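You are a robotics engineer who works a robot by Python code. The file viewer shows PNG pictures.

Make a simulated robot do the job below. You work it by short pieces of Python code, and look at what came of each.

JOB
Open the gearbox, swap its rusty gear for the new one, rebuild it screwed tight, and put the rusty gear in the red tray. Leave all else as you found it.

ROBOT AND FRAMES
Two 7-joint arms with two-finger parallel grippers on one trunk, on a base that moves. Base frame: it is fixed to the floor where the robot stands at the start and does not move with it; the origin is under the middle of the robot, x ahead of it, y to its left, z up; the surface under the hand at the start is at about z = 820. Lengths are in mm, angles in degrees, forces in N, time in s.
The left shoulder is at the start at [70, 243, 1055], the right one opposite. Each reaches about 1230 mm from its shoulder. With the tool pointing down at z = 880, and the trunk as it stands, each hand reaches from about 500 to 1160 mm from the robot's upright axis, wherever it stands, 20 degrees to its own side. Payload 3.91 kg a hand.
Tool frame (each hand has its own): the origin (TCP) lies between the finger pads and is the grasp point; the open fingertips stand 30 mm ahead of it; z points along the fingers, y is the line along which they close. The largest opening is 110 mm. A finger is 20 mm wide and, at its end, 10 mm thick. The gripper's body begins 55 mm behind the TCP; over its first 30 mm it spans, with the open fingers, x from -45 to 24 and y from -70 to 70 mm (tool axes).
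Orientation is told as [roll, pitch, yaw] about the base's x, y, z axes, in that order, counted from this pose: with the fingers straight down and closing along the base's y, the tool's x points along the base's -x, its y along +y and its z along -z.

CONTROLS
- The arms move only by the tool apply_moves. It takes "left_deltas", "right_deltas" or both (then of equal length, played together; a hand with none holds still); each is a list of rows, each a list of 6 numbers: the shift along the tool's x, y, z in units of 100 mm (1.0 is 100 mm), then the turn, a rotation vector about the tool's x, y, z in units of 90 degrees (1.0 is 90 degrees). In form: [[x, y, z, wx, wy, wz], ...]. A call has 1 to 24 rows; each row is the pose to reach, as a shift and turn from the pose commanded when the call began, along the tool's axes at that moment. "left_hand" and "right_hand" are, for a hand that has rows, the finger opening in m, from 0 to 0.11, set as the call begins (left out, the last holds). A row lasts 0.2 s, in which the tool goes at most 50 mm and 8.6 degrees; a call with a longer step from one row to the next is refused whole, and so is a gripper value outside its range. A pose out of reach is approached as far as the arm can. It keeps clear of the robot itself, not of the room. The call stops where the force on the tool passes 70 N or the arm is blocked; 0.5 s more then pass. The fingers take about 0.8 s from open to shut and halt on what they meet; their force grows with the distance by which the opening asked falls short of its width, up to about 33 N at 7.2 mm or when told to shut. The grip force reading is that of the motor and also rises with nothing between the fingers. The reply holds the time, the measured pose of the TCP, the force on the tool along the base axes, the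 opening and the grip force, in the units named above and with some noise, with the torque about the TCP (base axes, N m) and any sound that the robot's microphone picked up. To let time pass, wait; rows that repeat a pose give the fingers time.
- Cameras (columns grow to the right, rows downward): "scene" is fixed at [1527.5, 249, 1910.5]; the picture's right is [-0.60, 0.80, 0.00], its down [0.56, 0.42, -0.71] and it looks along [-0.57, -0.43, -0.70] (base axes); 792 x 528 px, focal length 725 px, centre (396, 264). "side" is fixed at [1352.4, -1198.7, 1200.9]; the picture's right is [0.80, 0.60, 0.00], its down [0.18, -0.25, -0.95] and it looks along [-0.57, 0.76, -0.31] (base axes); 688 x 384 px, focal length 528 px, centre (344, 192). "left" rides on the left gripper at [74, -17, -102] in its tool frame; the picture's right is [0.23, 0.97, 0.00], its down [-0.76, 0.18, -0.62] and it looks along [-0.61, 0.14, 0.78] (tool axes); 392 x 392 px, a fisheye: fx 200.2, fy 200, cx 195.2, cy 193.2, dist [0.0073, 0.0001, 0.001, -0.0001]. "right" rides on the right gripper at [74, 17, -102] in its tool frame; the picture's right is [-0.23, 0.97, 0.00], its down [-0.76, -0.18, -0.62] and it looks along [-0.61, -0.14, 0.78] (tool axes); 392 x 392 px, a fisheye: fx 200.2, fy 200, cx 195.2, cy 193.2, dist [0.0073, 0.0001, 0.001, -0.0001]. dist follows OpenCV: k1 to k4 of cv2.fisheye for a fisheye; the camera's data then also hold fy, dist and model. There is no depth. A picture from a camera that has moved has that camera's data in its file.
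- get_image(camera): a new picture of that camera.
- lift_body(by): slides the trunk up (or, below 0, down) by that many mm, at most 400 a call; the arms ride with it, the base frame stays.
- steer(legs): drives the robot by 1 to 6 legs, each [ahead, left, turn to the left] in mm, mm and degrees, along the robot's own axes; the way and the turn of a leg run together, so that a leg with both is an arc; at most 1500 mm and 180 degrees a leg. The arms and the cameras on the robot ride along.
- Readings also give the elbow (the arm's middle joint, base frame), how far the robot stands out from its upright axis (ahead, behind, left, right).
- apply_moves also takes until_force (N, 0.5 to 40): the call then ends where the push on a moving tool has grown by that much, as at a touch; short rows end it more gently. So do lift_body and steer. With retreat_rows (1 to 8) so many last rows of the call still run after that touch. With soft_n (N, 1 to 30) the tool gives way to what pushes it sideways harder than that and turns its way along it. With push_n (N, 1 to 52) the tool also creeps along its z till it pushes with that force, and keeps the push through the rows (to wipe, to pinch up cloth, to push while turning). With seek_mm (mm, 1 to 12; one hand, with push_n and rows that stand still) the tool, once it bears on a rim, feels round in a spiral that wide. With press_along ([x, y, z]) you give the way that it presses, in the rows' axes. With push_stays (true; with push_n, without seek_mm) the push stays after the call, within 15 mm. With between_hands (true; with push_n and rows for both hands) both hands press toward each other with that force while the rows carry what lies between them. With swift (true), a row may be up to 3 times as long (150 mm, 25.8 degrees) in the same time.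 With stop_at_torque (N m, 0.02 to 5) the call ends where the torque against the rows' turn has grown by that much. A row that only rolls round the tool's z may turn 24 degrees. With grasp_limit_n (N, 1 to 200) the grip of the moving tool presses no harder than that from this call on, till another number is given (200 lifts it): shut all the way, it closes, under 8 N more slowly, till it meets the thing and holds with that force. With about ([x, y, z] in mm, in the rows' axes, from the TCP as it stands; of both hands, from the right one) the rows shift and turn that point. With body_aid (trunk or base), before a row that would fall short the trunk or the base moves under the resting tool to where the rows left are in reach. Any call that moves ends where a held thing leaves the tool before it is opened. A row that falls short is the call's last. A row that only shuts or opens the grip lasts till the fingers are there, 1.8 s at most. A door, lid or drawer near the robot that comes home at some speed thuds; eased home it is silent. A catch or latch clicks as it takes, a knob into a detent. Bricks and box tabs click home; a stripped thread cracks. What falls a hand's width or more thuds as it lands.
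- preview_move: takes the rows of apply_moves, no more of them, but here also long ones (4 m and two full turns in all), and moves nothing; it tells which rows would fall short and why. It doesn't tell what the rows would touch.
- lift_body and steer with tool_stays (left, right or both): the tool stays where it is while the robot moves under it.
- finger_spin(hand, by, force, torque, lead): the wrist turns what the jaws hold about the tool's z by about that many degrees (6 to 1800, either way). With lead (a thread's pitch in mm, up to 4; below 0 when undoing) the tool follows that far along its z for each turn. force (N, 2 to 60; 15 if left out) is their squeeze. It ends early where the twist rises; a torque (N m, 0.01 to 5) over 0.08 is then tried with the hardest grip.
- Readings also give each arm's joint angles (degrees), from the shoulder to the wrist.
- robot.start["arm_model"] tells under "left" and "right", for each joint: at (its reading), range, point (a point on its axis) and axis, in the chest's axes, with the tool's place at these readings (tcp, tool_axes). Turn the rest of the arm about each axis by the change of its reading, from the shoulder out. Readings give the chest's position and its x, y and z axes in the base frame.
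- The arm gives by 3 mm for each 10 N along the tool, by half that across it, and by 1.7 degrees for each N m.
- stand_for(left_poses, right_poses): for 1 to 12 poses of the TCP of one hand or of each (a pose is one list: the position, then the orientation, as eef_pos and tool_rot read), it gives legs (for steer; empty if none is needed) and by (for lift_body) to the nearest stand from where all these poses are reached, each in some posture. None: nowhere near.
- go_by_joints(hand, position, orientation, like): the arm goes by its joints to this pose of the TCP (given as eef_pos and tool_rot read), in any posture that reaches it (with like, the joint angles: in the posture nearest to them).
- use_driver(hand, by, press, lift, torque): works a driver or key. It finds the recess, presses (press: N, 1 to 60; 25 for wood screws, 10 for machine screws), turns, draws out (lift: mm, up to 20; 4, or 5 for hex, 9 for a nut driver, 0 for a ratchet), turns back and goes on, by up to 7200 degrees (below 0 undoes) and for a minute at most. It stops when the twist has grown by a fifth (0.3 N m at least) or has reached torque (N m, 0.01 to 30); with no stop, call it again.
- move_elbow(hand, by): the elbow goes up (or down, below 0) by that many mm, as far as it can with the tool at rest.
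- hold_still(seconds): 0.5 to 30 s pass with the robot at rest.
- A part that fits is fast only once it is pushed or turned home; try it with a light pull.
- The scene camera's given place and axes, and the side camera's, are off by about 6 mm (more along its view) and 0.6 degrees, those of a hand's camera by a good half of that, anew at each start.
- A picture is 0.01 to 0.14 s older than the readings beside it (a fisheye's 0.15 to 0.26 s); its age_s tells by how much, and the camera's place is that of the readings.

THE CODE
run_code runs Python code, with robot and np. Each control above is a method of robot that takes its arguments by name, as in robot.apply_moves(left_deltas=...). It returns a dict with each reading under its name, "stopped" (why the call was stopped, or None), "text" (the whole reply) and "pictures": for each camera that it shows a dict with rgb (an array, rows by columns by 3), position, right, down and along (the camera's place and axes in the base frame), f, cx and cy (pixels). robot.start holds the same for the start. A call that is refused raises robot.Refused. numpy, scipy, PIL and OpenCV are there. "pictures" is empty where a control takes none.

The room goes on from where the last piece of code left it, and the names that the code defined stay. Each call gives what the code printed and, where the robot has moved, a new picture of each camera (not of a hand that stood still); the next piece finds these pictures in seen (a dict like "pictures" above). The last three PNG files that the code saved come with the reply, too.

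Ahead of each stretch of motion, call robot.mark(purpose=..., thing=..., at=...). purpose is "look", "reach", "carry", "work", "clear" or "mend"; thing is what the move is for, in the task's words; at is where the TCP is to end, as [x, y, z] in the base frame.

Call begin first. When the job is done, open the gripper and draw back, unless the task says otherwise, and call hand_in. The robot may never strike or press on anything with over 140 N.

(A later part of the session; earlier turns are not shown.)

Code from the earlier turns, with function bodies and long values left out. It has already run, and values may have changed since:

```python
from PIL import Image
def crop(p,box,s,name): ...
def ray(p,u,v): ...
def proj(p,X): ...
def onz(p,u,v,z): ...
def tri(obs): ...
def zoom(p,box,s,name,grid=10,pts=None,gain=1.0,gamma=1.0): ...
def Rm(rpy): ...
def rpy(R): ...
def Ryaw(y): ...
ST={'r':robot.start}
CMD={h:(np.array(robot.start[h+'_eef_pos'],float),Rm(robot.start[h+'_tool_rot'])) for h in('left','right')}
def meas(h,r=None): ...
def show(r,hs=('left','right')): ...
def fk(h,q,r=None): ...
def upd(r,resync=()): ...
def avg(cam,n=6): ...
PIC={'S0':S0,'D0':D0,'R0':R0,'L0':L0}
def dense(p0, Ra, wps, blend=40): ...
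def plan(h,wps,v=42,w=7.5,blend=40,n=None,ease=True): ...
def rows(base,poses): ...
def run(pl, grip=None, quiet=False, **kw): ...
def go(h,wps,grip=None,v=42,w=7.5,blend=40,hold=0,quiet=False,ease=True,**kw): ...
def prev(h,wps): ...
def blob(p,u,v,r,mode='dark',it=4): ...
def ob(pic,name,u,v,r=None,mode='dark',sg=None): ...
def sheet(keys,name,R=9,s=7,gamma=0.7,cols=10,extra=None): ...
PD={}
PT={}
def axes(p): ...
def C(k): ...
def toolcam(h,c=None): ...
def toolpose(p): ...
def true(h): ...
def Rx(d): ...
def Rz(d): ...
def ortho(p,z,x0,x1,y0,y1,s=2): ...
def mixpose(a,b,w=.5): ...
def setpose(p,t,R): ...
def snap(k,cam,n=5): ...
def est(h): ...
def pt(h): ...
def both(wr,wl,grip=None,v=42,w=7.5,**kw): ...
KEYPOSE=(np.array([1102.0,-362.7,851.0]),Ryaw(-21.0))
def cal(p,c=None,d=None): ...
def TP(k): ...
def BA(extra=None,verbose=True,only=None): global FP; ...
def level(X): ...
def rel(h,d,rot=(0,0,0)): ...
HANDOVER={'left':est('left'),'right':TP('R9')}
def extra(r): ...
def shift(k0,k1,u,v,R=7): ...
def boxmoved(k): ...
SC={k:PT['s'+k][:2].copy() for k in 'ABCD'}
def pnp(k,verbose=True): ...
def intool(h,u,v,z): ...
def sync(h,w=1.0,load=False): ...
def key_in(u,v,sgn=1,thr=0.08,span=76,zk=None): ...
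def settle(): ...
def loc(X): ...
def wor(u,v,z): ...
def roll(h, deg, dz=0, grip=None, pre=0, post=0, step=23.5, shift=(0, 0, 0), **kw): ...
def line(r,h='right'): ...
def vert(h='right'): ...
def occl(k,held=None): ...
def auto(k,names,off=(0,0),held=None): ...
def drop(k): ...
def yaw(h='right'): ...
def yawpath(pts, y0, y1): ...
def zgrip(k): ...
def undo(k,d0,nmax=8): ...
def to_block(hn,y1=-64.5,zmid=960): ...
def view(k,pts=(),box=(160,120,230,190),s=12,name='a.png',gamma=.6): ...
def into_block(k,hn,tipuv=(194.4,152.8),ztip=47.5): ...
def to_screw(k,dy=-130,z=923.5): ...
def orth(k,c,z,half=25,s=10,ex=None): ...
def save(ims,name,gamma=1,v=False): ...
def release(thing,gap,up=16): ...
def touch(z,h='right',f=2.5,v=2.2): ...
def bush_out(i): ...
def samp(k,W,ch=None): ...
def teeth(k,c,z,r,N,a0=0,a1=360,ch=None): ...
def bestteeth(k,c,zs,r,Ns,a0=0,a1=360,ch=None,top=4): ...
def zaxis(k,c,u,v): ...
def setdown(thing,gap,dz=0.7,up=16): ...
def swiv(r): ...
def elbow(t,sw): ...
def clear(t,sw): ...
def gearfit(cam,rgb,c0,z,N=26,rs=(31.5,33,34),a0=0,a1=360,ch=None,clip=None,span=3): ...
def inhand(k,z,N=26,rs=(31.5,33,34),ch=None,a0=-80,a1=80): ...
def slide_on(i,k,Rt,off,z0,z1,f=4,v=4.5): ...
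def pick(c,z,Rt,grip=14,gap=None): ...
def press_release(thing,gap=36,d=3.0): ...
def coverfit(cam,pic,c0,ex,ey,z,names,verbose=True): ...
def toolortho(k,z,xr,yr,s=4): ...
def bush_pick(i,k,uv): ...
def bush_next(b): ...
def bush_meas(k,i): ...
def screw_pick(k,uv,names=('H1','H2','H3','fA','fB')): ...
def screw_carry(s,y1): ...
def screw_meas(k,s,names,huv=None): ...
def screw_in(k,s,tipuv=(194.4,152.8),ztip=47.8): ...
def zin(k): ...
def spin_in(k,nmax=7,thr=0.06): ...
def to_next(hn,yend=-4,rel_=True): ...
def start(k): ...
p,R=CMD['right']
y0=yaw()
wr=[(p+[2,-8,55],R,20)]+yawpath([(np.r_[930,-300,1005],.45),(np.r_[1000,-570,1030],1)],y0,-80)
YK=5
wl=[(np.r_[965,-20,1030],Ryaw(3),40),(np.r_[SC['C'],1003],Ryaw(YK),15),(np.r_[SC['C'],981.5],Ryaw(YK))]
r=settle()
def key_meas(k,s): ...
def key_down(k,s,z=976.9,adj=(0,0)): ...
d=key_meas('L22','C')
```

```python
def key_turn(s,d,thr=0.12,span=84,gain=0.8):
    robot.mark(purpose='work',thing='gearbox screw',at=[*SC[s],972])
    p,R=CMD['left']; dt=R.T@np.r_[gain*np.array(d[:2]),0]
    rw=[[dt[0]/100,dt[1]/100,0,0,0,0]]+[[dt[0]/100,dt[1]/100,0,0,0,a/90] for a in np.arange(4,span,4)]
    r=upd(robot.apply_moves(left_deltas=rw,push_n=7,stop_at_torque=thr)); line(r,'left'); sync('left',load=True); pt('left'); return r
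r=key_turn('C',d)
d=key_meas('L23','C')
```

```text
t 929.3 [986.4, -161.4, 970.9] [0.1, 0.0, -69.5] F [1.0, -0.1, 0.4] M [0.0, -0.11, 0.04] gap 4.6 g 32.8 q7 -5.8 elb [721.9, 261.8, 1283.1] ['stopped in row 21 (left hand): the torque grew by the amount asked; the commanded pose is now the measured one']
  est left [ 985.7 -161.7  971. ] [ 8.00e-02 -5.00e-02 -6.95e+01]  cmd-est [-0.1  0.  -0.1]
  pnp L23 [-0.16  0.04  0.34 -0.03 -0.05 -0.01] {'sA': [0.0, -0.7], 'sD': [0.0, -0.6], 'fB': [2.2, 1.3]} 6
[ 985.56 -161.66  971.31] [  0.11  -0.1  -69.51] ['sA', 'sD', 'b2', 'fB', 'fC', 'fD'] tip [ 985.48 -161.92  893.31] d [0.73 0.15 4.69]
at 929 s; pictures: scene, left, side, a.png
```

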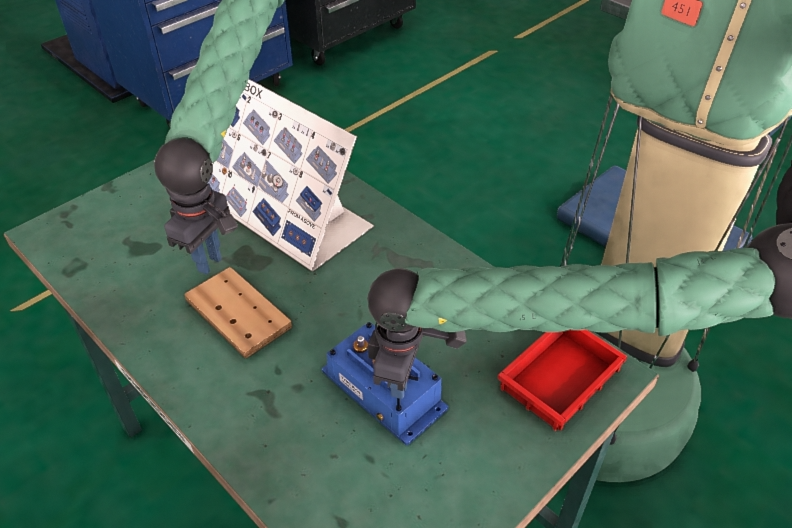

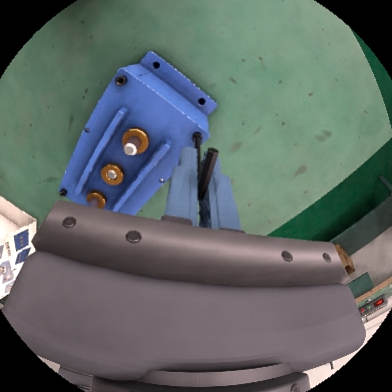

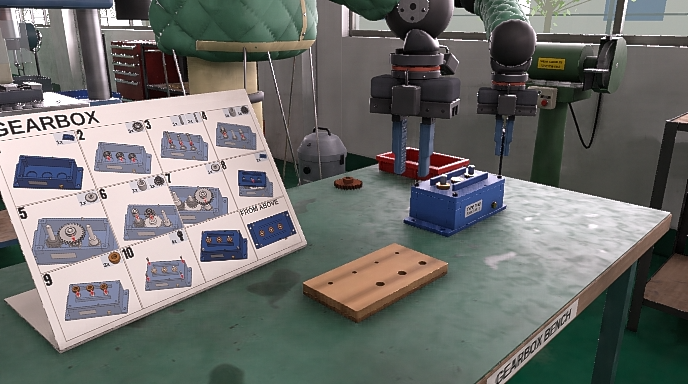

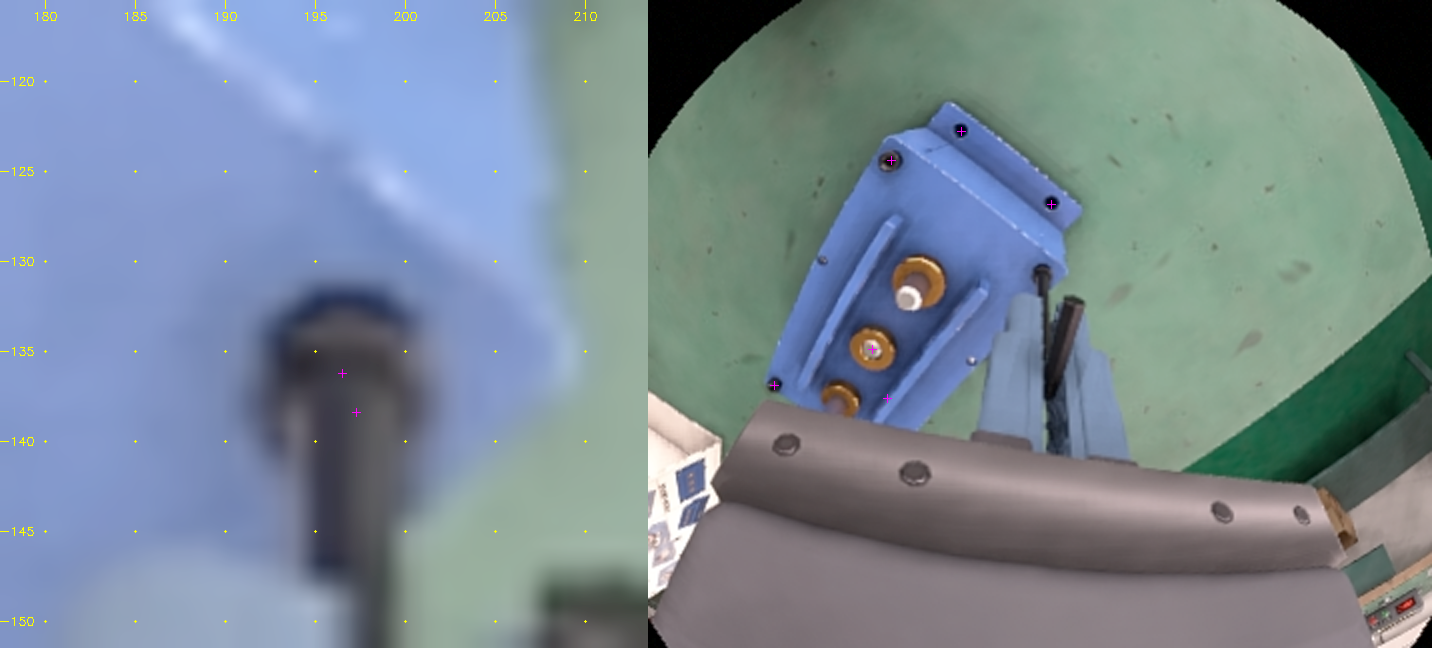

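```python
robot.mark(purpose='work',thing='gearbox screw',at=[*SC['C'],971])
for i in range(12):
    rw=[[0,0,(0.01 if i==0 else 0),0,0,a/90] for a in(1,2,3)]
    r=upd(robot.apply_moves(left_deltas=rw,stop_at_torque=0.25)); line(r,'left')
    if r['stopped'] or r['left_moment'][2]>0.3: break
sync('left',load=True)
```

```text
t 930.2 [986.0, -161.1, 971.0] [0.1, -0.5, -72.0] F [-0.1, -2.3, 1.9] M [-0.08, -0.06, 0.17] gap 4.6 g 33.3 q7 -8.3 elb [723.7, 262.8, 1279.3] []
  t 931.1 [986.2, -161.4, 971.0] [0.0, -0.1, -75.2] F [0.1, -0.2, 3.6] M [0.02, -0.12, 0.13] gap 4.6 g 33.4 q7 -11.7 elb [722.5, 265.5, 1279.2] []
  t 931.9 [986.0, -160.8, 971.9] [0.2, 0.1, -78.0] F [-0.4, 1.7, 3.7] M [0.02, 0.0, 0.22] gap 4.6 g 32.9 q7 -14.3 elb [725.3, 261.9, 1283.6] []
  t 932.7 [986.1, -160.3, 971.9] [0.2, -0.2, -81.1] F [0.1, 0.9, 3.1] M [-0.05, -0.05, 0.22] gap 4.6 g 32.5 q7 -17.4 elb [722.1, 263.5, 1282.9] []
  t 933.7 [985.9, -160.3, 971.8] [0.2, -0.2, -84.0] F [1.5, 0.0, 3.4] M [-0.08, -0.07, 0.22] gap 4.6 g 32.9 q7 -20.3 elb [722.6, 265.9, 1282.4] []
  t 934.5 [986.0, -161.3, 971.7] [0.3, -0.4, -87.1] F [1.4, -0.8, 2.6] M [-0.03, -0.11, 0.27] gap 4.7 g 32.7 q7 -23.5 elb [724.3, 265.4, 1282.7] []
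  t 935.3 [985.7, -161.6, 971.7] [0.5, 0.0, -90.0] F [2.9, 0.3, 2.2] M [-0.03, -0.1, 0.29] gap 4.7 g 33.0 q7 -25.9 elb [723.1, 261.4, 1289.4] []
  t 936.3 [986.7, -162.5, 971.2] [0.3, 0.2, -92.8] F [0.5, 1.6, 2.0] M [-0.05, -0.18, 0.3] gap 4.7 g 33.0 q7 -28.9 elb [723.0, 263.2, 1286.2] []
  t 937.1 [986.6, -162.1, 971.2] [0.4, -0.1, -96.1] F [1.2, -0.4, 2.9] M [0.03, -0.19, 0.33] gap 4.7 g 32.9 q7 -32.0 elb [724.8, 265.3, 1288.6] []
at 937 s; pictures: scene, left, side
```

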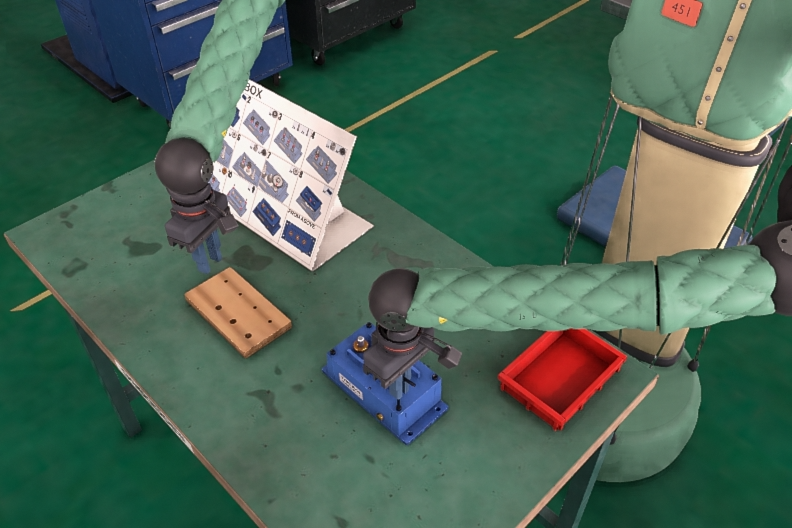

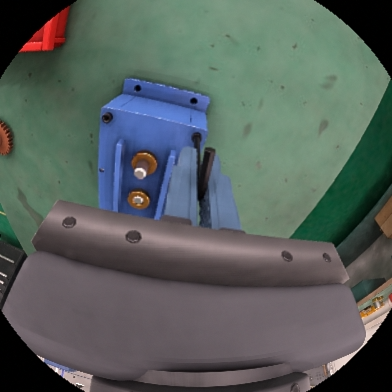

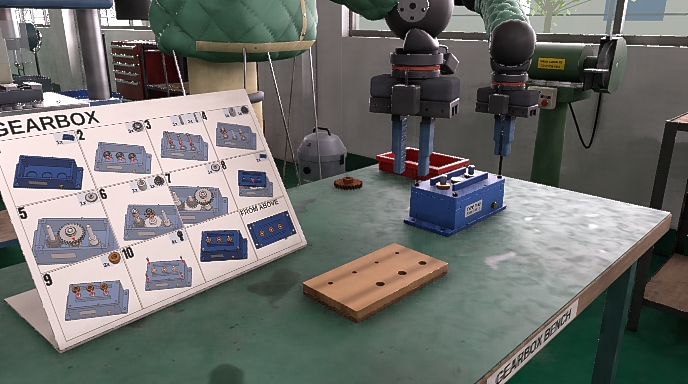

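```python
r=upd(robot.apply_moves(left_deltas=[[0,0,0,0,0,a/90] for a in(3,6,8,9,9,9)],stop_at_torque=0.2)); line(r,'left'); sync('left',load=True)
snap('L24','left'); print('short arm',shift('L21','L24',212,157,R=7))
TQ={'C':r['left_moment'][2]}
def key_next(s,y1=YK,z=981.0):
    p,R=CMD['left']; t,Rm_=est('left'); y0=rpy(Rm_)[2]
    robot.mark(purpose='clear',thing='hex key',at=list(p+[0,0,12]))
    # unload the twist, then draw straight out
    Ru=Ryaw(y0+2.0); c=t[:2]
    r=run({'left':[(np.r_[c,t[2]+0.3],Ru),(np.r_[c,t[2]+3],Ru),(np.r_[c,t[2]+7],Ru),(np.r_[c,t[2]+14],Ru)]},quiet=True); line(r,'left')
    if abs(r['left_wrist_force'][2])>3 or r['stopped']: print('stuck?'); return False
    robot.mark(purpose='reach',thing='gearbox screw',at=[*SC[s],972]); b=np.array(SC[s])
    w=yawpath([(np.r_[c+(b-c)*.08,1012],.15,15),(np.r_[c+(b-c)*.92,1012],.85,15),(np.r_[b,992],1,5),(np.r_[b,z],1)],y0+2,y1)
    r=go('left',w,w=8.3,quiet=True); r=settle(); line(r,'left'); pt('left'); return True
if key_next('A',10): d=key_meas('L25','A')
```

```text
t 938.3 [986.7, -162.4, 971.2] [0.7, 0.2, -104.7] F [2.5, 1.8, 1.9] M [0.09, -0.25, 0.38] gap 5.3 g 33.0 q7 -40.6 elb [724.8, 265.3, 1288.6] []
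short arm ([-2.7300000190734863, -2.3499999046325684], 0.79)
  t 939.6 [985.6, -160.3, 971.8] [0.1, 0.0, -102.5] F [2.9, -2.4, -28.6] M [-0.22, -0.29, 0.28] gap 4.9 g 33.3 q7 -37.8 elb [724.6, 267.8, 1287.0] []
stuck?
at 940 s; pictures: scene, left, side
```

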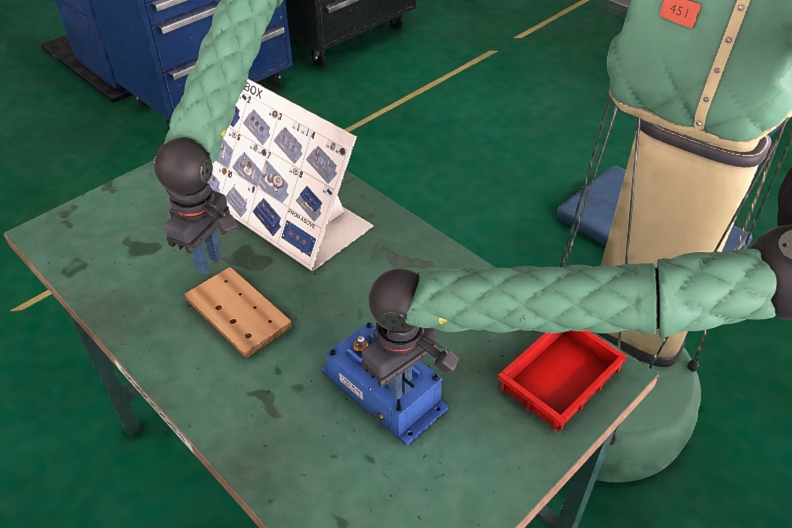

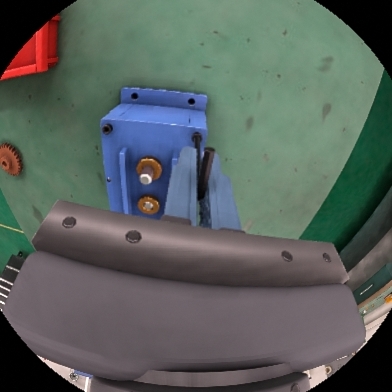

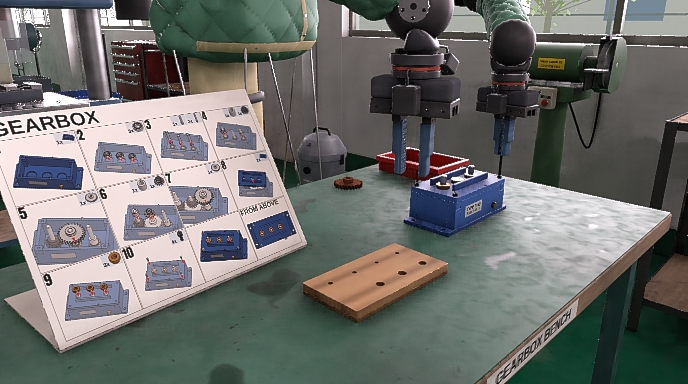

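```python
robot.mark(purpose='mend',thing='hex key',at=[*SC['C'],972])
p,R=CMD['left']
r=run({'left':[(p-[0,0,6],R),(p-[0,0,11],R@Rz(-1.5)),(p-[0,0,12],R@Rz(-3.5))]},quiet=True); line(r,'left')
for i in range(6):
    if r['left_moment'][2]<0.04: break
    p,R=CMD['left']; r=run({'left':[(p,R@Rz(-1.5))]},quiet=True); line(r,'left')
pt('left'); snap('L25','left',8)
ims=[zoom(PIC[k],(175,120,230,210),8,None,grid=10,gamma=.6) for k in('L23','L24','L25')]
Image.fromarray(np.hstack(ims)).save('a.png')
```

```text
t 940.6 [986.0, -160.5, 972.1] [-0.4, 0.2, -99.2] F [-2.0, -0.8, -1.8] M [0.0, 0.03, 0.08] gap 4.3 g 32.8 q7 -35.5 elb [725.5, 260.7, 1288.9] []
  t 941.0 [985.8, -160.0, 972.1] [-0.3, -0.1, -98.0] F [-1.0, -0.9, -0.9] M [-0.08, 0.03, 0.02] gap 4.3 g 33.1 q7 -34.2 elb [726.5, 265.3, 1289.1] []
  est left [ 986.3 -159.7  971.8] [-2.500e-01 -7.000e-02 -9.791e+01]  cmd-est [ 0.3 -2.5  2.1]
at 941 s; pictures: scene, left, side, a.png
```

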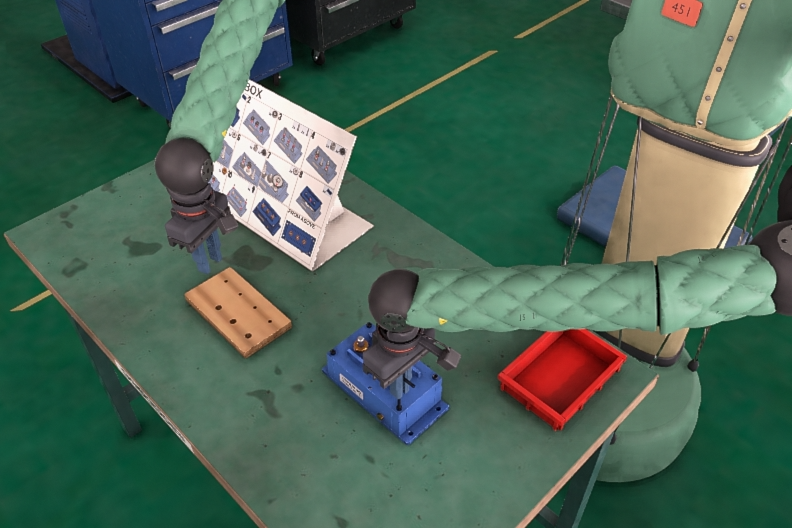

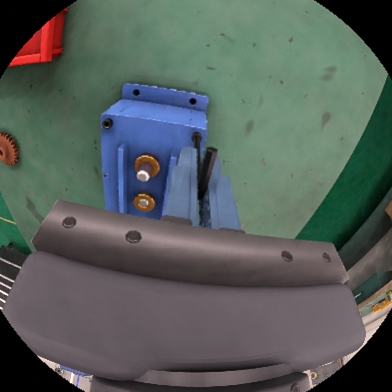

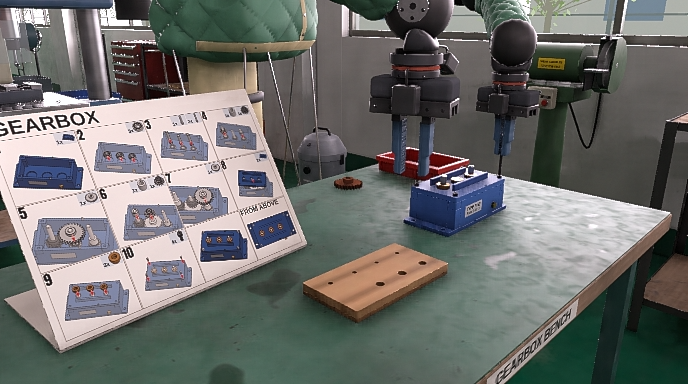

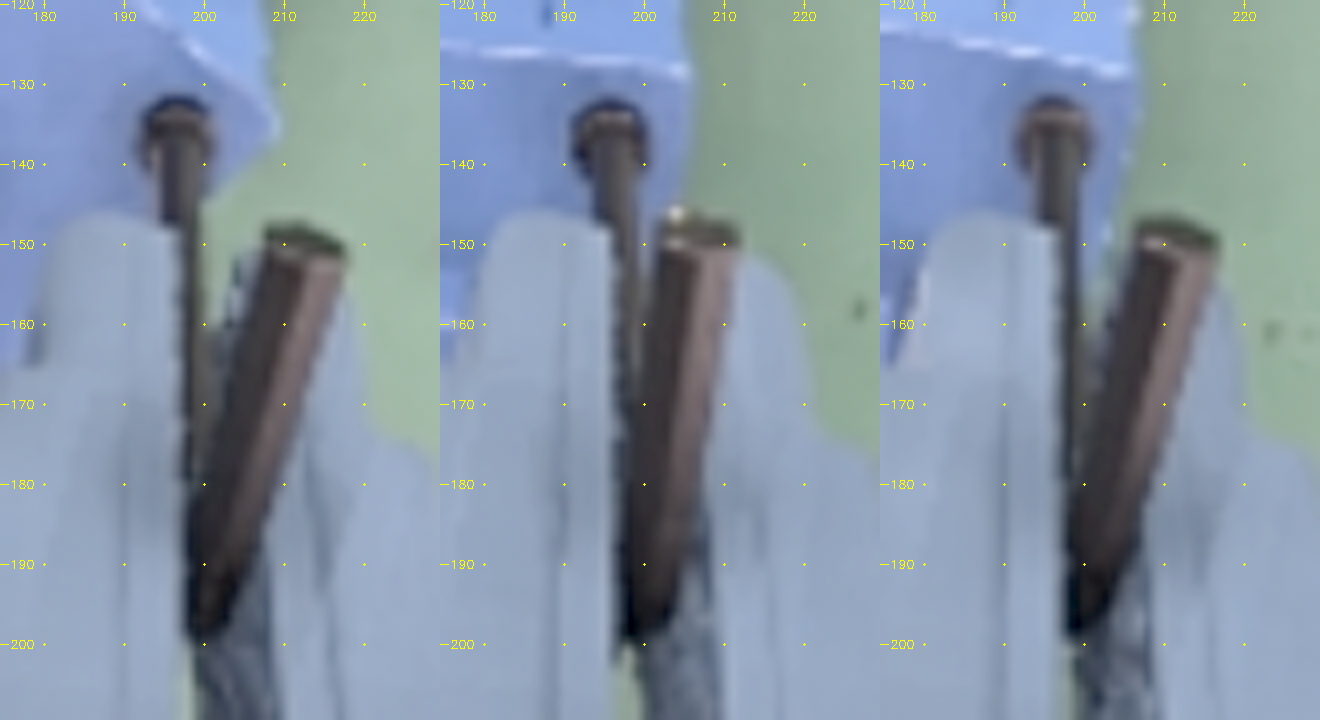

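```python
snap('S107','scene',10); boxmoved('S107')
ims=[zoom(PIC[k],(315,320,455,450),5,None,grid=10,gamma=.7) for k in['S0','S107']]
Image.fromarray(np.hstack(ims)).save('b.png')
print([shift('S76','S107',*uv) for uv in [(410,433),(437,408),(379,416),(341,377),(361,393),(323,368)]])
```

```text
box shift px [([0.3700000047683716, -0.15000000596046448], 0.95), ([0.20000000298023224, -0.27000001072883606], 0.95), ([0.49000000953674316, 0.18000000715255737], 0.86), ([0.029999999329447746, 0.07000000029802322], 0.99), ([0.15000000596046448, -0.009999999776482582], 0.98), ([-0.17000000178813934, 0.10000000149011612], 0.96)]
[([0.3700000047683716, -0.10999999940395355], 0.92), ([0.3700000047683716, -0.3400000035762787], 0.93), ([0.6000000238418579, -0.25], 0.82), ([0.3100000023841858, -0.009999999776482582], 0.95), ([0.3700000047683716, -0.1599999964237213], 0.95), ([0.12999999523162842, 0.0], 0.95)]
at 941 s; pictures: b.png
```

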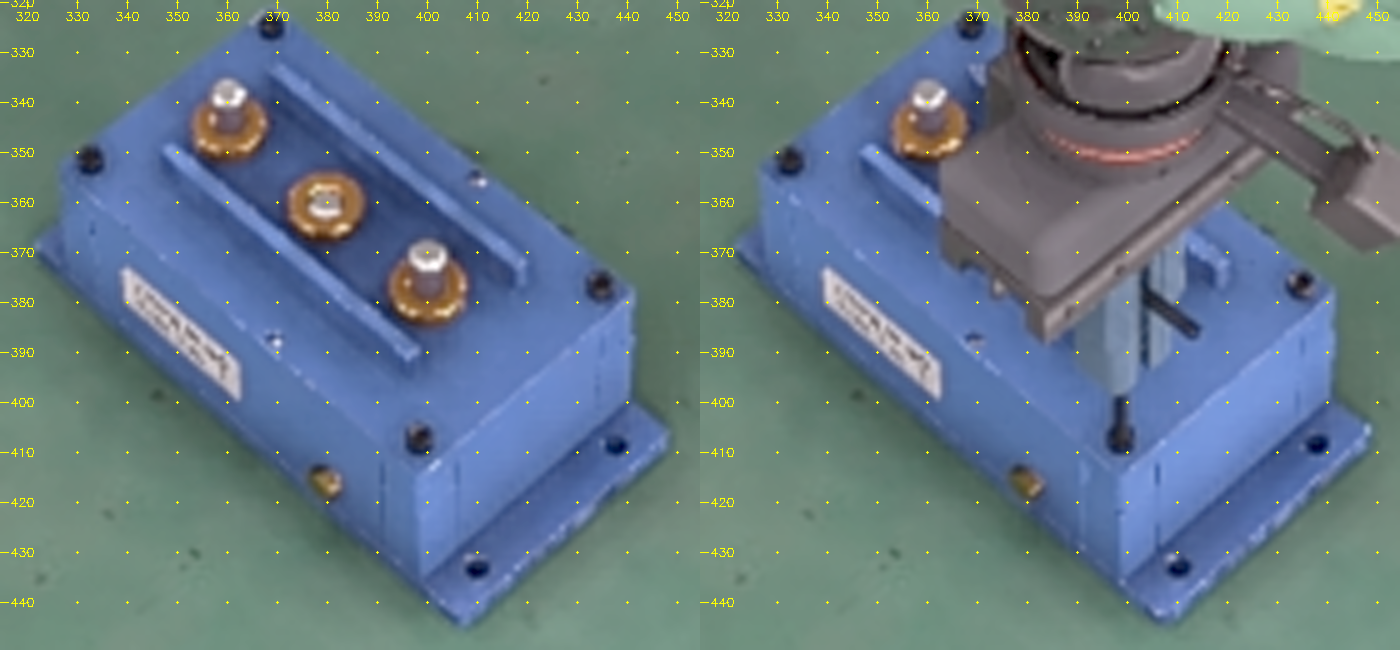

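```python
def key_next(s,y1=YK,z=981.0,w_=None):
    t,Rm_=est('left'); y0=rpy(Rm_)[2]; p,R=CMD['left']
    robot.mark(purpose='clear',thing='hex key',at=list(p+[0,0,12]))
    F=np.array(ST['r']['left_wrist_force']); dF=np.r_[F[:2]*0.25,0]
    r=run({'left':[(p+dF+[0,0,dz],R) for dz in(2,5,9)]},until_force=6,quiet=True); line(r,'left')
    if r['stopped']: print('stuck?'); sync('left',load=True); return False
    sync('left'); c=CMD['left'][0][:2]
    if s is None: return True
    robot.mark(purpose='reach',thing='gearbox screw',at=[*SC[s],972]); b=np.array(SC[s])
    w=yawpath([(np.r_[c,995],.03,5),(np.r_[c+(b-c)*.08,1012],.15,15),(np.r_[c+(b-c)*.92,1012],.85,15),(np.r_[b,992],1,5),(np.r_[b,z],1)],y0,y1)
    r=go('left',w,w=8.3,quiet=True); r=settle(); line(r,'left'); pt('left'); return True
if key_next('A',10): d=key_meas('L26','A')
```

```text
t 942.1 [986.1, -161.0, 971.0] [0.0, 0.1, -97.7] F [1.8, 0.3, 1.3] M [0.01, -0.1, 0.01] gap 4.3 g 33.1 q7 -33.8 elb [724.7, 260.9, 1286.0] ["stopped in row 3 (left hand): the force on the tool changed by as much as was asked; the commanded pose now lies on the row's line, as far along as the tool got"]
stuck?
at 942 s; pictures: scene, side
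```

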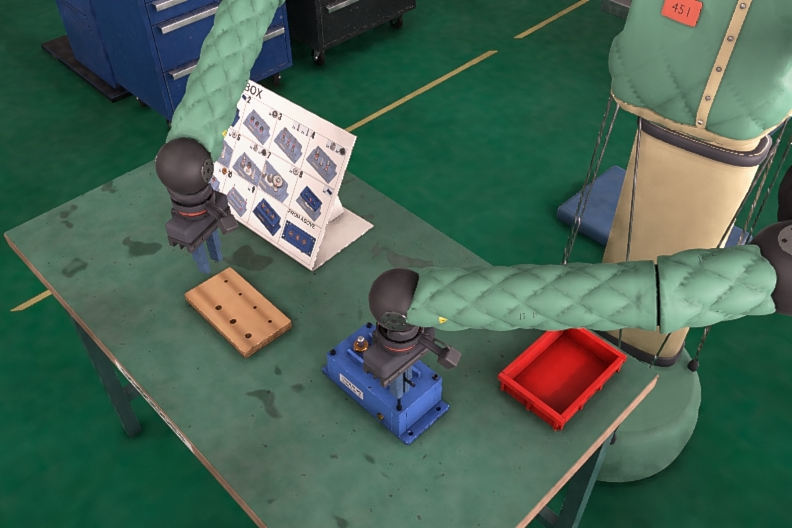

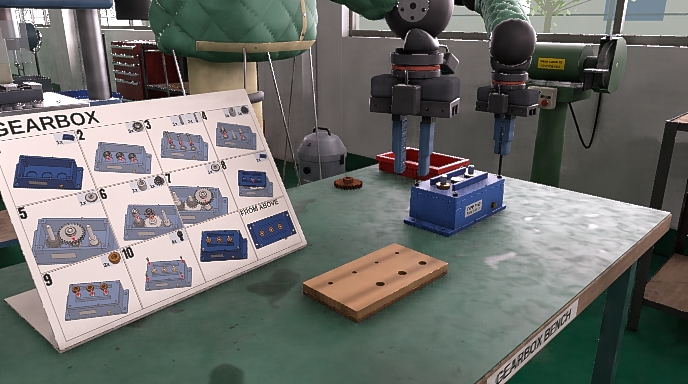

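```python
robot.mark(purpose='mend',thing='hex key',at=[*SC['C'],981])
p,R=CMD['left']; p=p+[0.3,0.1,0]
r=run({'left':[(p+[0,0,.5],R@Rz(-2)),(p+[0,0,1],R@Rz(-3.2))]},quiet=True); line(r,'left')
if key_next('A',10): d=key_meas('L26','A')
```

```text
t 942.8 [986.4, -161.2, 974.1] [-0.2, 0.2, -94.6] F [0.9, 0.2, -0.1] M [-0.01, 0.1, -0.02] gap 4.3 g 32.9 q7 -31.0 elb [725.4, 262.0, 1288.3] []
  t 943.8 [986.8, -160.2, 982.6] [-0.1, -0.1, -94.6] F [0.5, 1.0, -0.4] M [-0.02, 0.03, -0.02] gap 4.3 g 32.7 q7 -30.7 elb [728.1, 267.4, 1291.8] []
  t 947.7 [876.1, -313.7, 979.6] [-0.1, 0.1, 9.8] F [-0.6, 0.3, 0.1] M [-0.01, 0.02, 0.0] gap 4.2 g 32.7 q7 86.6 elb [714.5, 162.9, 1251.7] []
  est left [ 876.1 -313.7  980.1] [-0.13  0.1   9.8 ]  cmd-est [0.  0.7 0.9]
  pnp L26 [-0.03  0.42  0.3   0.04  0.03  0.03] {'sD': [-0.0, 0.6], 'fC': [0.9, -2.2]} 4
[ 876.05 -313.28  980.41] [-0.08  0.12  9.83] ['sD', 'fA', 'fB', 'fC'] tip [ 876.05 -313.72  902.41] d [ 0.02  0.69 -4.41]
at 948 s; pictures: scene, left, side, a.png
```

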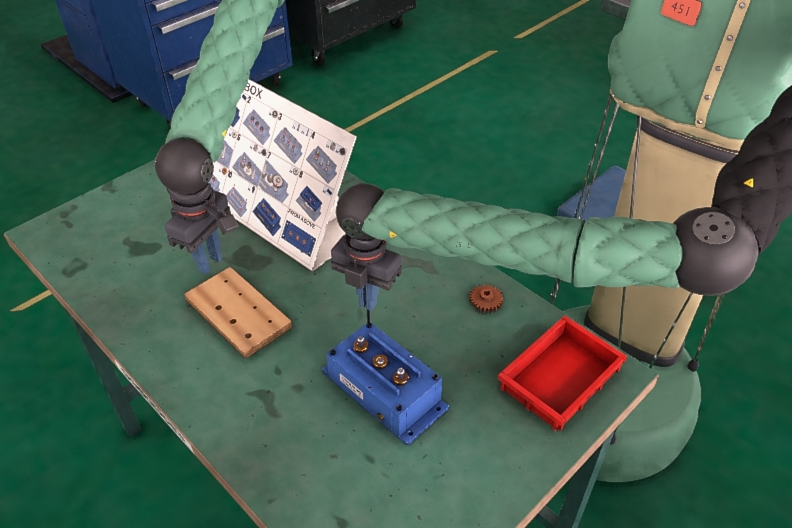

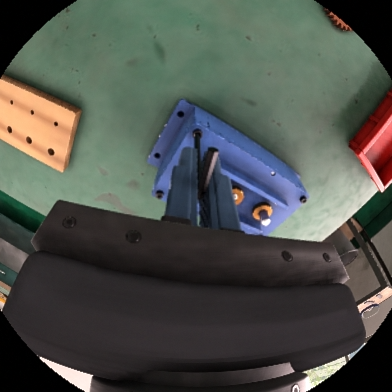

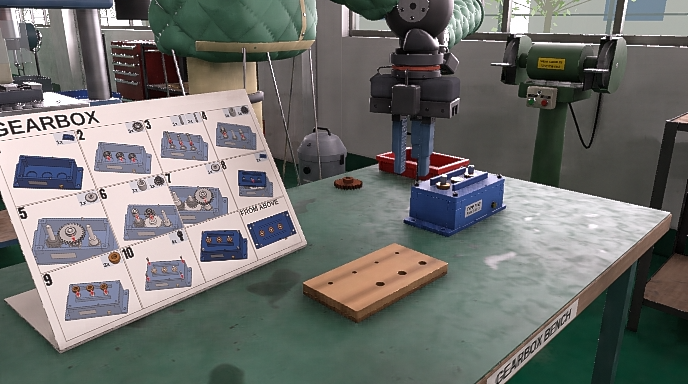

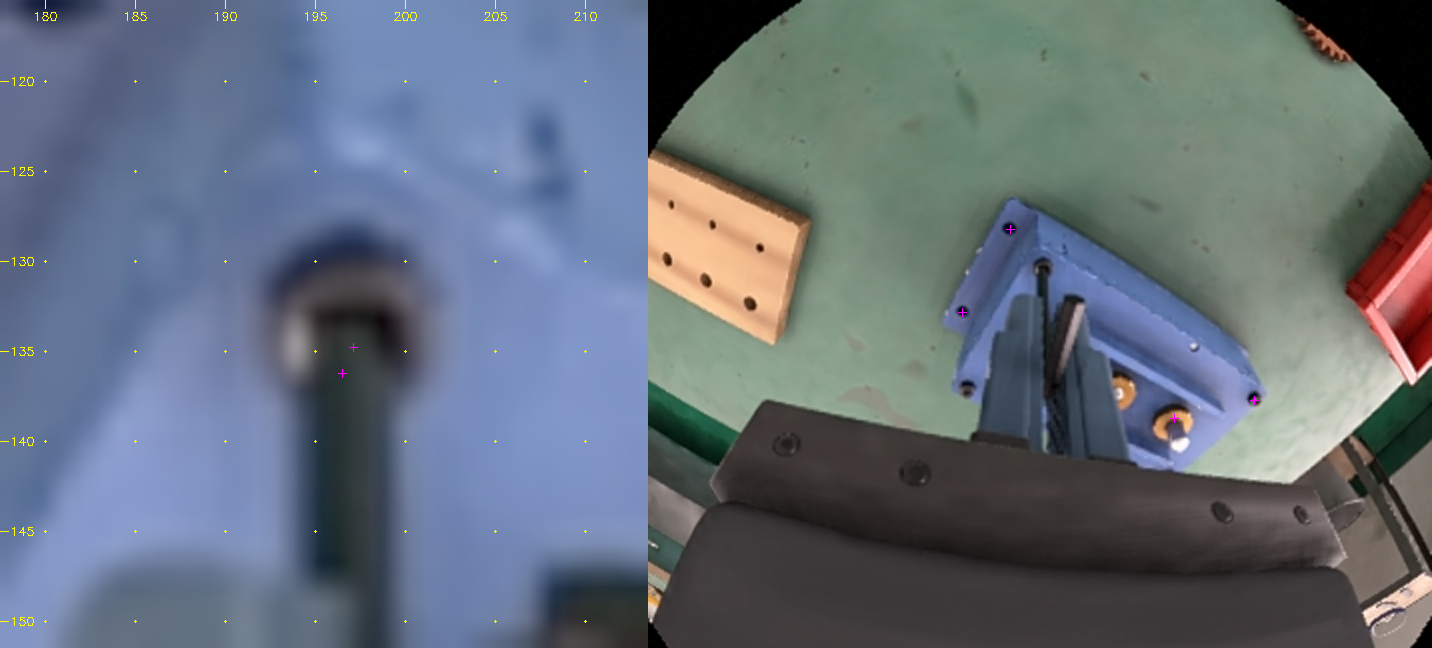

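```python
def key_turn(s,d,thr=0.3,gain=0.8,dz=0):
    robot.mark(purpose='work',thing='gearbox screw',at=[*SC[s],972])
    p,R=CMD['left']; dt=R.T@np.r_[gain*np.array(d[:2]),0]
    rw=[[dt[0]/100,dt[1]/100,dz/100,0,0,0]]+[[dt[0]/100,dt[1]/100,dz/100,0,0,a/90] for a in np.arange(4,93,4)]
    r=upd(robot.apply_moves(left_deltas=rw,push_n=7,stop_at_torque=thr)); line(r,'left'); sync('left',load=True); pt('left'); return r
def key_tight(s,goal=0.35):
    r=ST['r']
    for i in range(4):
        m=r['left_moment'][2]
        if m>=goal-0.02 or r['left_finger_gap']>5.0: break
        deg=(goal-m)/0.0075 if not r['stopped'] else 6
        deg=min(deg,40); n=int(np.ceil(deg/4))
        rw=[[0,0,0.005,0,0,a/90] for a in np.linspace(0,deg,n+1)[1:]]
        r=upd(robot.apply_moves(left_deltas=rw+[rw[-1]],stop_at_torque=max(0.15,goal+0.06-m) if not r['stopped'] else 0.42)); line(r,'left')
        CMD['left']=rel('left',[0,0,.5],[0,0,deg])
        if r['stopped']: sync('left',load=True)
    TQ[s]=r['left_moment'][2]; return r
r=key_turn('A',d,dz=3)
if r['left_eef_pos'][2]<974.5: key_tight('A')
d=key_meas('L27','A')
```

```text
t 954.1 [876.0, -313.8, 971.4] [0.0, 0.2, -81.5] F [-0.4, 4.0, 5.4] M [0.12, -0.08, 0.28] gap 4.4 g 33.2 q7 -4.4 elb [720.3, 161.7, 1263.8] []
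  est left [ 876.  -312.9  971.6] [ 5.00e-02  1.80e-01 -8.15e+01]  cmd-est [ 0.1 -0.6 -1.6]
  t 955.1 [876.0, -313.5, 971.4] [0.3, 0.0, -90.8] F [1.9, 1.1, 8.0] M [0.02, -0.12, 0.4] gap 4.9 g 33.5 q7 -13.5 elb [719.5, 161.8, 1266.5] []
  pnp L27 [-0.97  1.86 -0.01 -0.    0.01  0.13] {'sB': [1.4, 0.3], 'b2': [-0.6, -0.8]} 2
[ 875.12 -310.8   971.98] [ 2.900e-01  4.000e-02 -9.074e+01] ['sB', 'b2'] tip [ 875.2  -310.84  893.98] d [ 0.88 -2.2   4.02]
at 955 s; pictures: scene, left, side, a.png
```

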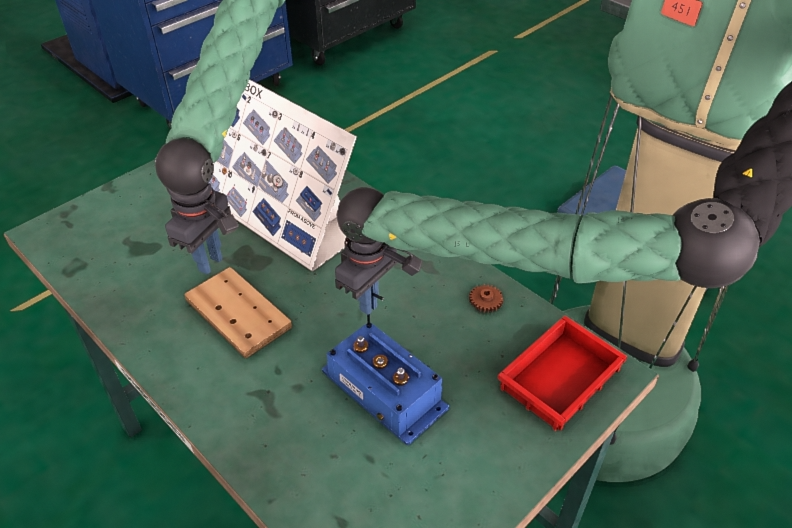

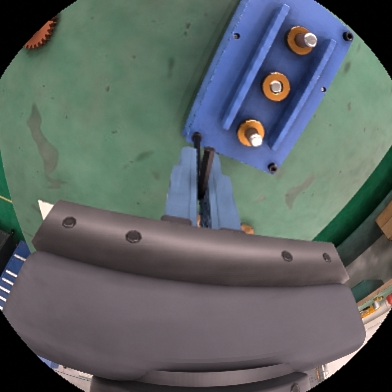

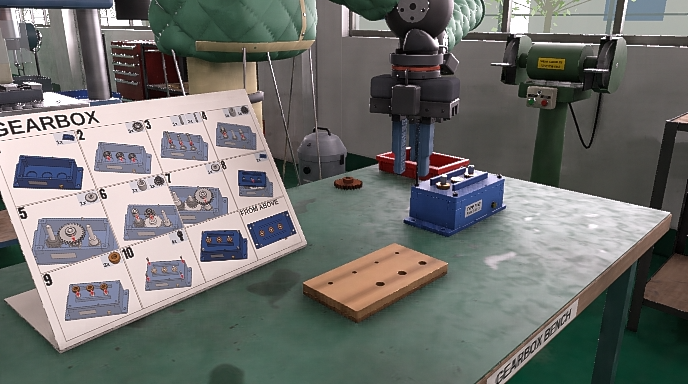

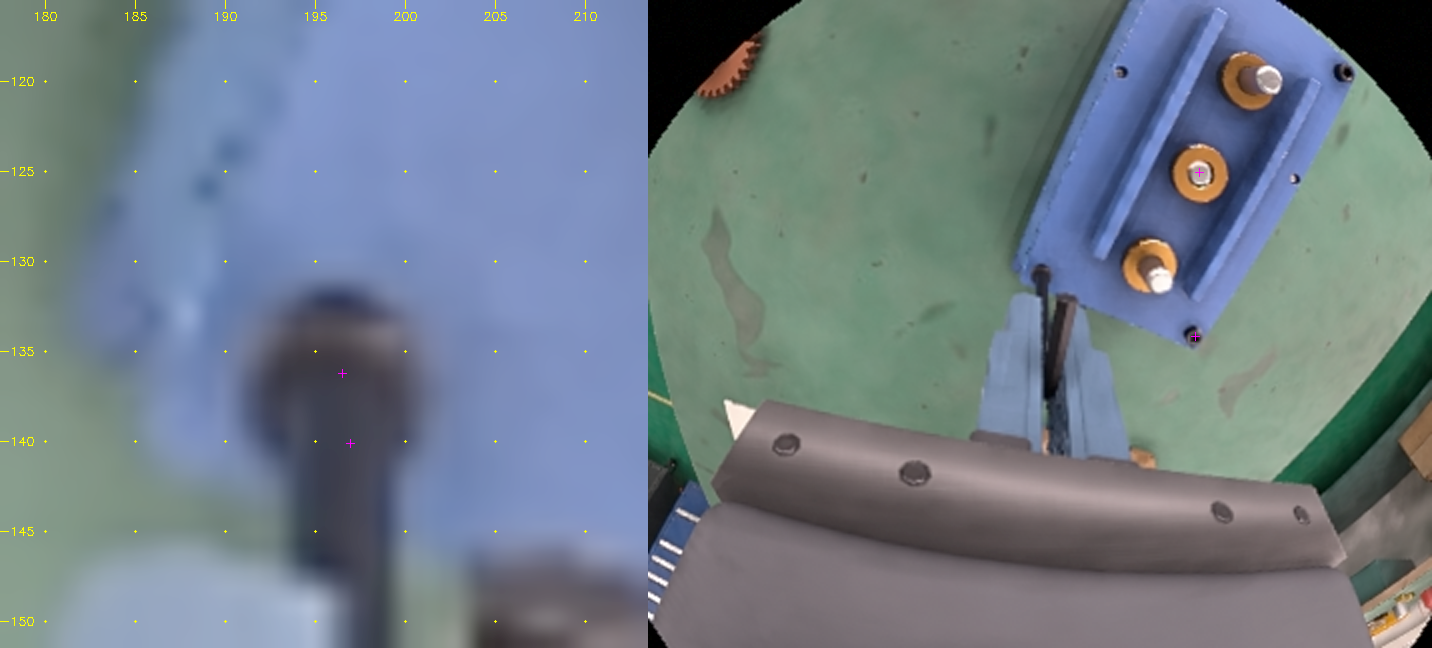

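```python
def unwind(deg=8.5):
    p,R=CMD['left']; robot.mark(purpose='clear',thing='hex key',at=list(p+[0,0,12]))
    dz=0.3*ST['r']['left_wrist_force'][2]
    r=run({'left':[(p+[0,0,dz*.6],R@Rz(-deg*.6)),(p+[0,0,dz],R@Rz(-deg))]},quiet=True); line(r,'left')
    if r['left_moment'][2]>0.035:
        p,R=CMD['left']; r=run({'left':[(p,R@Rz(-3))]},quiet=True); line(r,'left')
unwind(9)
if key_next('D',5): d=key_meas('L28','D')
snap('S108','scene',10); boxmoved('S108')
```

```text
t 955.7 [875.6, -313.8, 971.4] [0.1, 0.0, -82.8] F [1.6, 1.1, 2.6] M [0.06, -0.14, 0.02] gap 4.5 g 33.1 q7 -5.4 elb [716.7, 164.5, 1262.4] []
  t 956.6 [875.3, -313.5, 980.4] [0.0, 0.0, -82.6] F [-0.7, 0.3, -0.1] M [0.01, -0.01, 0.0] gap 4.5 g 32.9 q7 -5.1 elb [719.6, 166.0, 1266.1] []
  t 960.3 [902.3, -149.7, 981.7] [0.2, 0.2, 4.9] F [-0.5, 0.9, -0.4] M [-0.03, 0.03, 0.03] gap 4.4 g 33.0 q7 77.1 elb [705.0, 316.5, 1238.0] []
  est left [ 902.1 -149.3  982.3] [0.21 0.18 4.9 ]  cmd-est [-3.1 -0.4 -1.3]
  pnp L28 [ 0.11 -0.4  -0.24 -0.02 -0.07 -0.06] {'fA': [0.1, 2.2], 'fD': [-2.0, 0.6]} 5
[ 902.23 -149.71  982.08] [0.18 0.12 4.84] ['sA', 'sB', 'b2', 'fA', 'fD'] tip [ 902.16 -149.79  904.08] d [-3.18  0.08 -6.08]
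box shift px [([0.3499999940395355, -0.1599999964237213], 0.95), ([0.20000000298023224, -0.23000000417232513], 0.95), ([0.49000000953674316, 0.2199999988079071], 0.86), ([0.03999999910593033, 0.07000000029802322], 0.99), ([0.1599999964237213, 0.009999999776482582], 0.99), ([-0.12999999523162842, 0.07999999821186066], 0.96)]
at 960 s; pictures: scene, left, side, a.png
```

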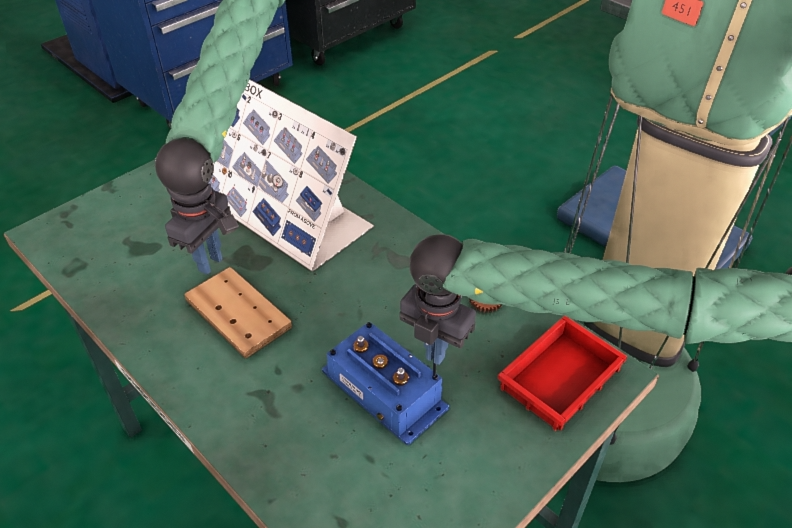

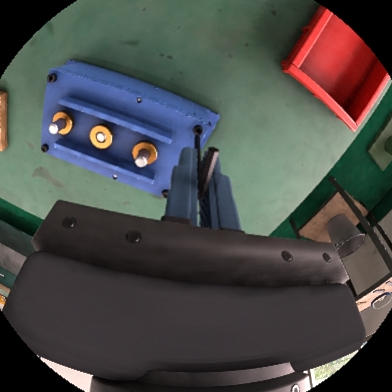

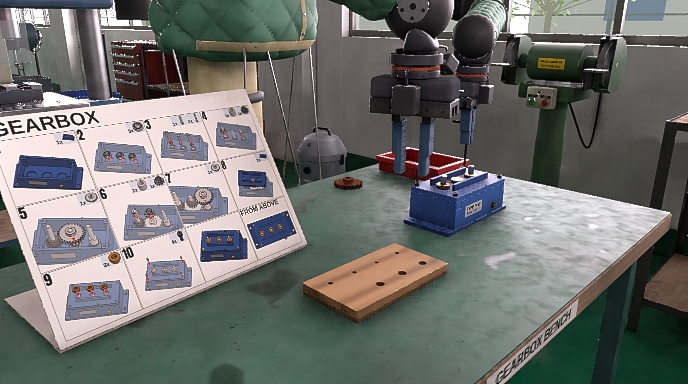

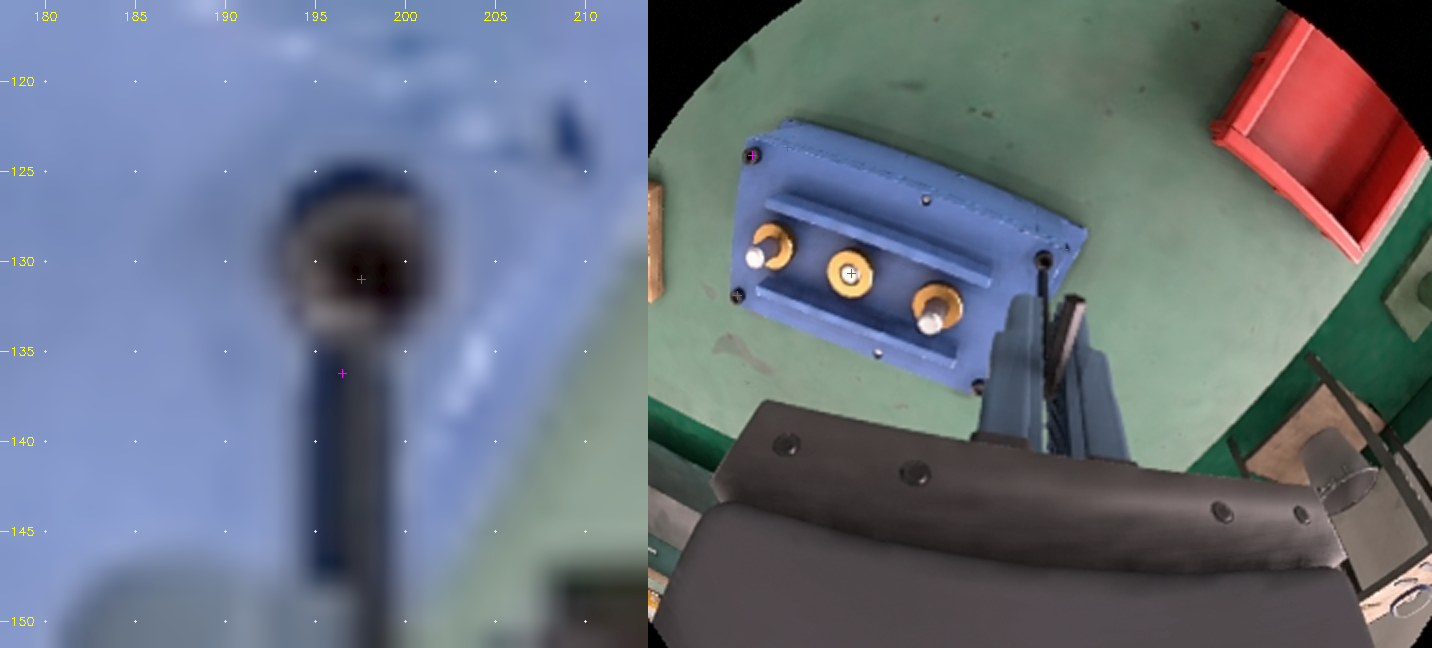

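```python
SC['D']=np.array(SC['D'])+[-0.5,0.15]
key_down('L28','D',z=977.6)
d=key_meas('L29','D')
```

```text
t 961.0 [897.0, -148.4, 978.9] [-0.1, 0.1, 5.4] F [-0.2, -0.1, -0.5] M [0.0, 0.0, 0.01] gap 4.4 g 32.6 q7 78.0 elb [703.2, 318.2, 1236.5] []
  pnp L29 [ 1.09 -1.36  0.3  -0.11 -0.14 -0.02] {'fD': [-1.9, 0.8]} 5
[ 898.3  -149.33  978.82] [-0.27 -0.07  5.43] ['sA', 'sB', 'b2', 'fA', 'fD'] tip [ 898.55 -149.99  900.82] d [-0.06  0.43 -2.82]
at 961 s; pictures: scene, left, side, a.png
```

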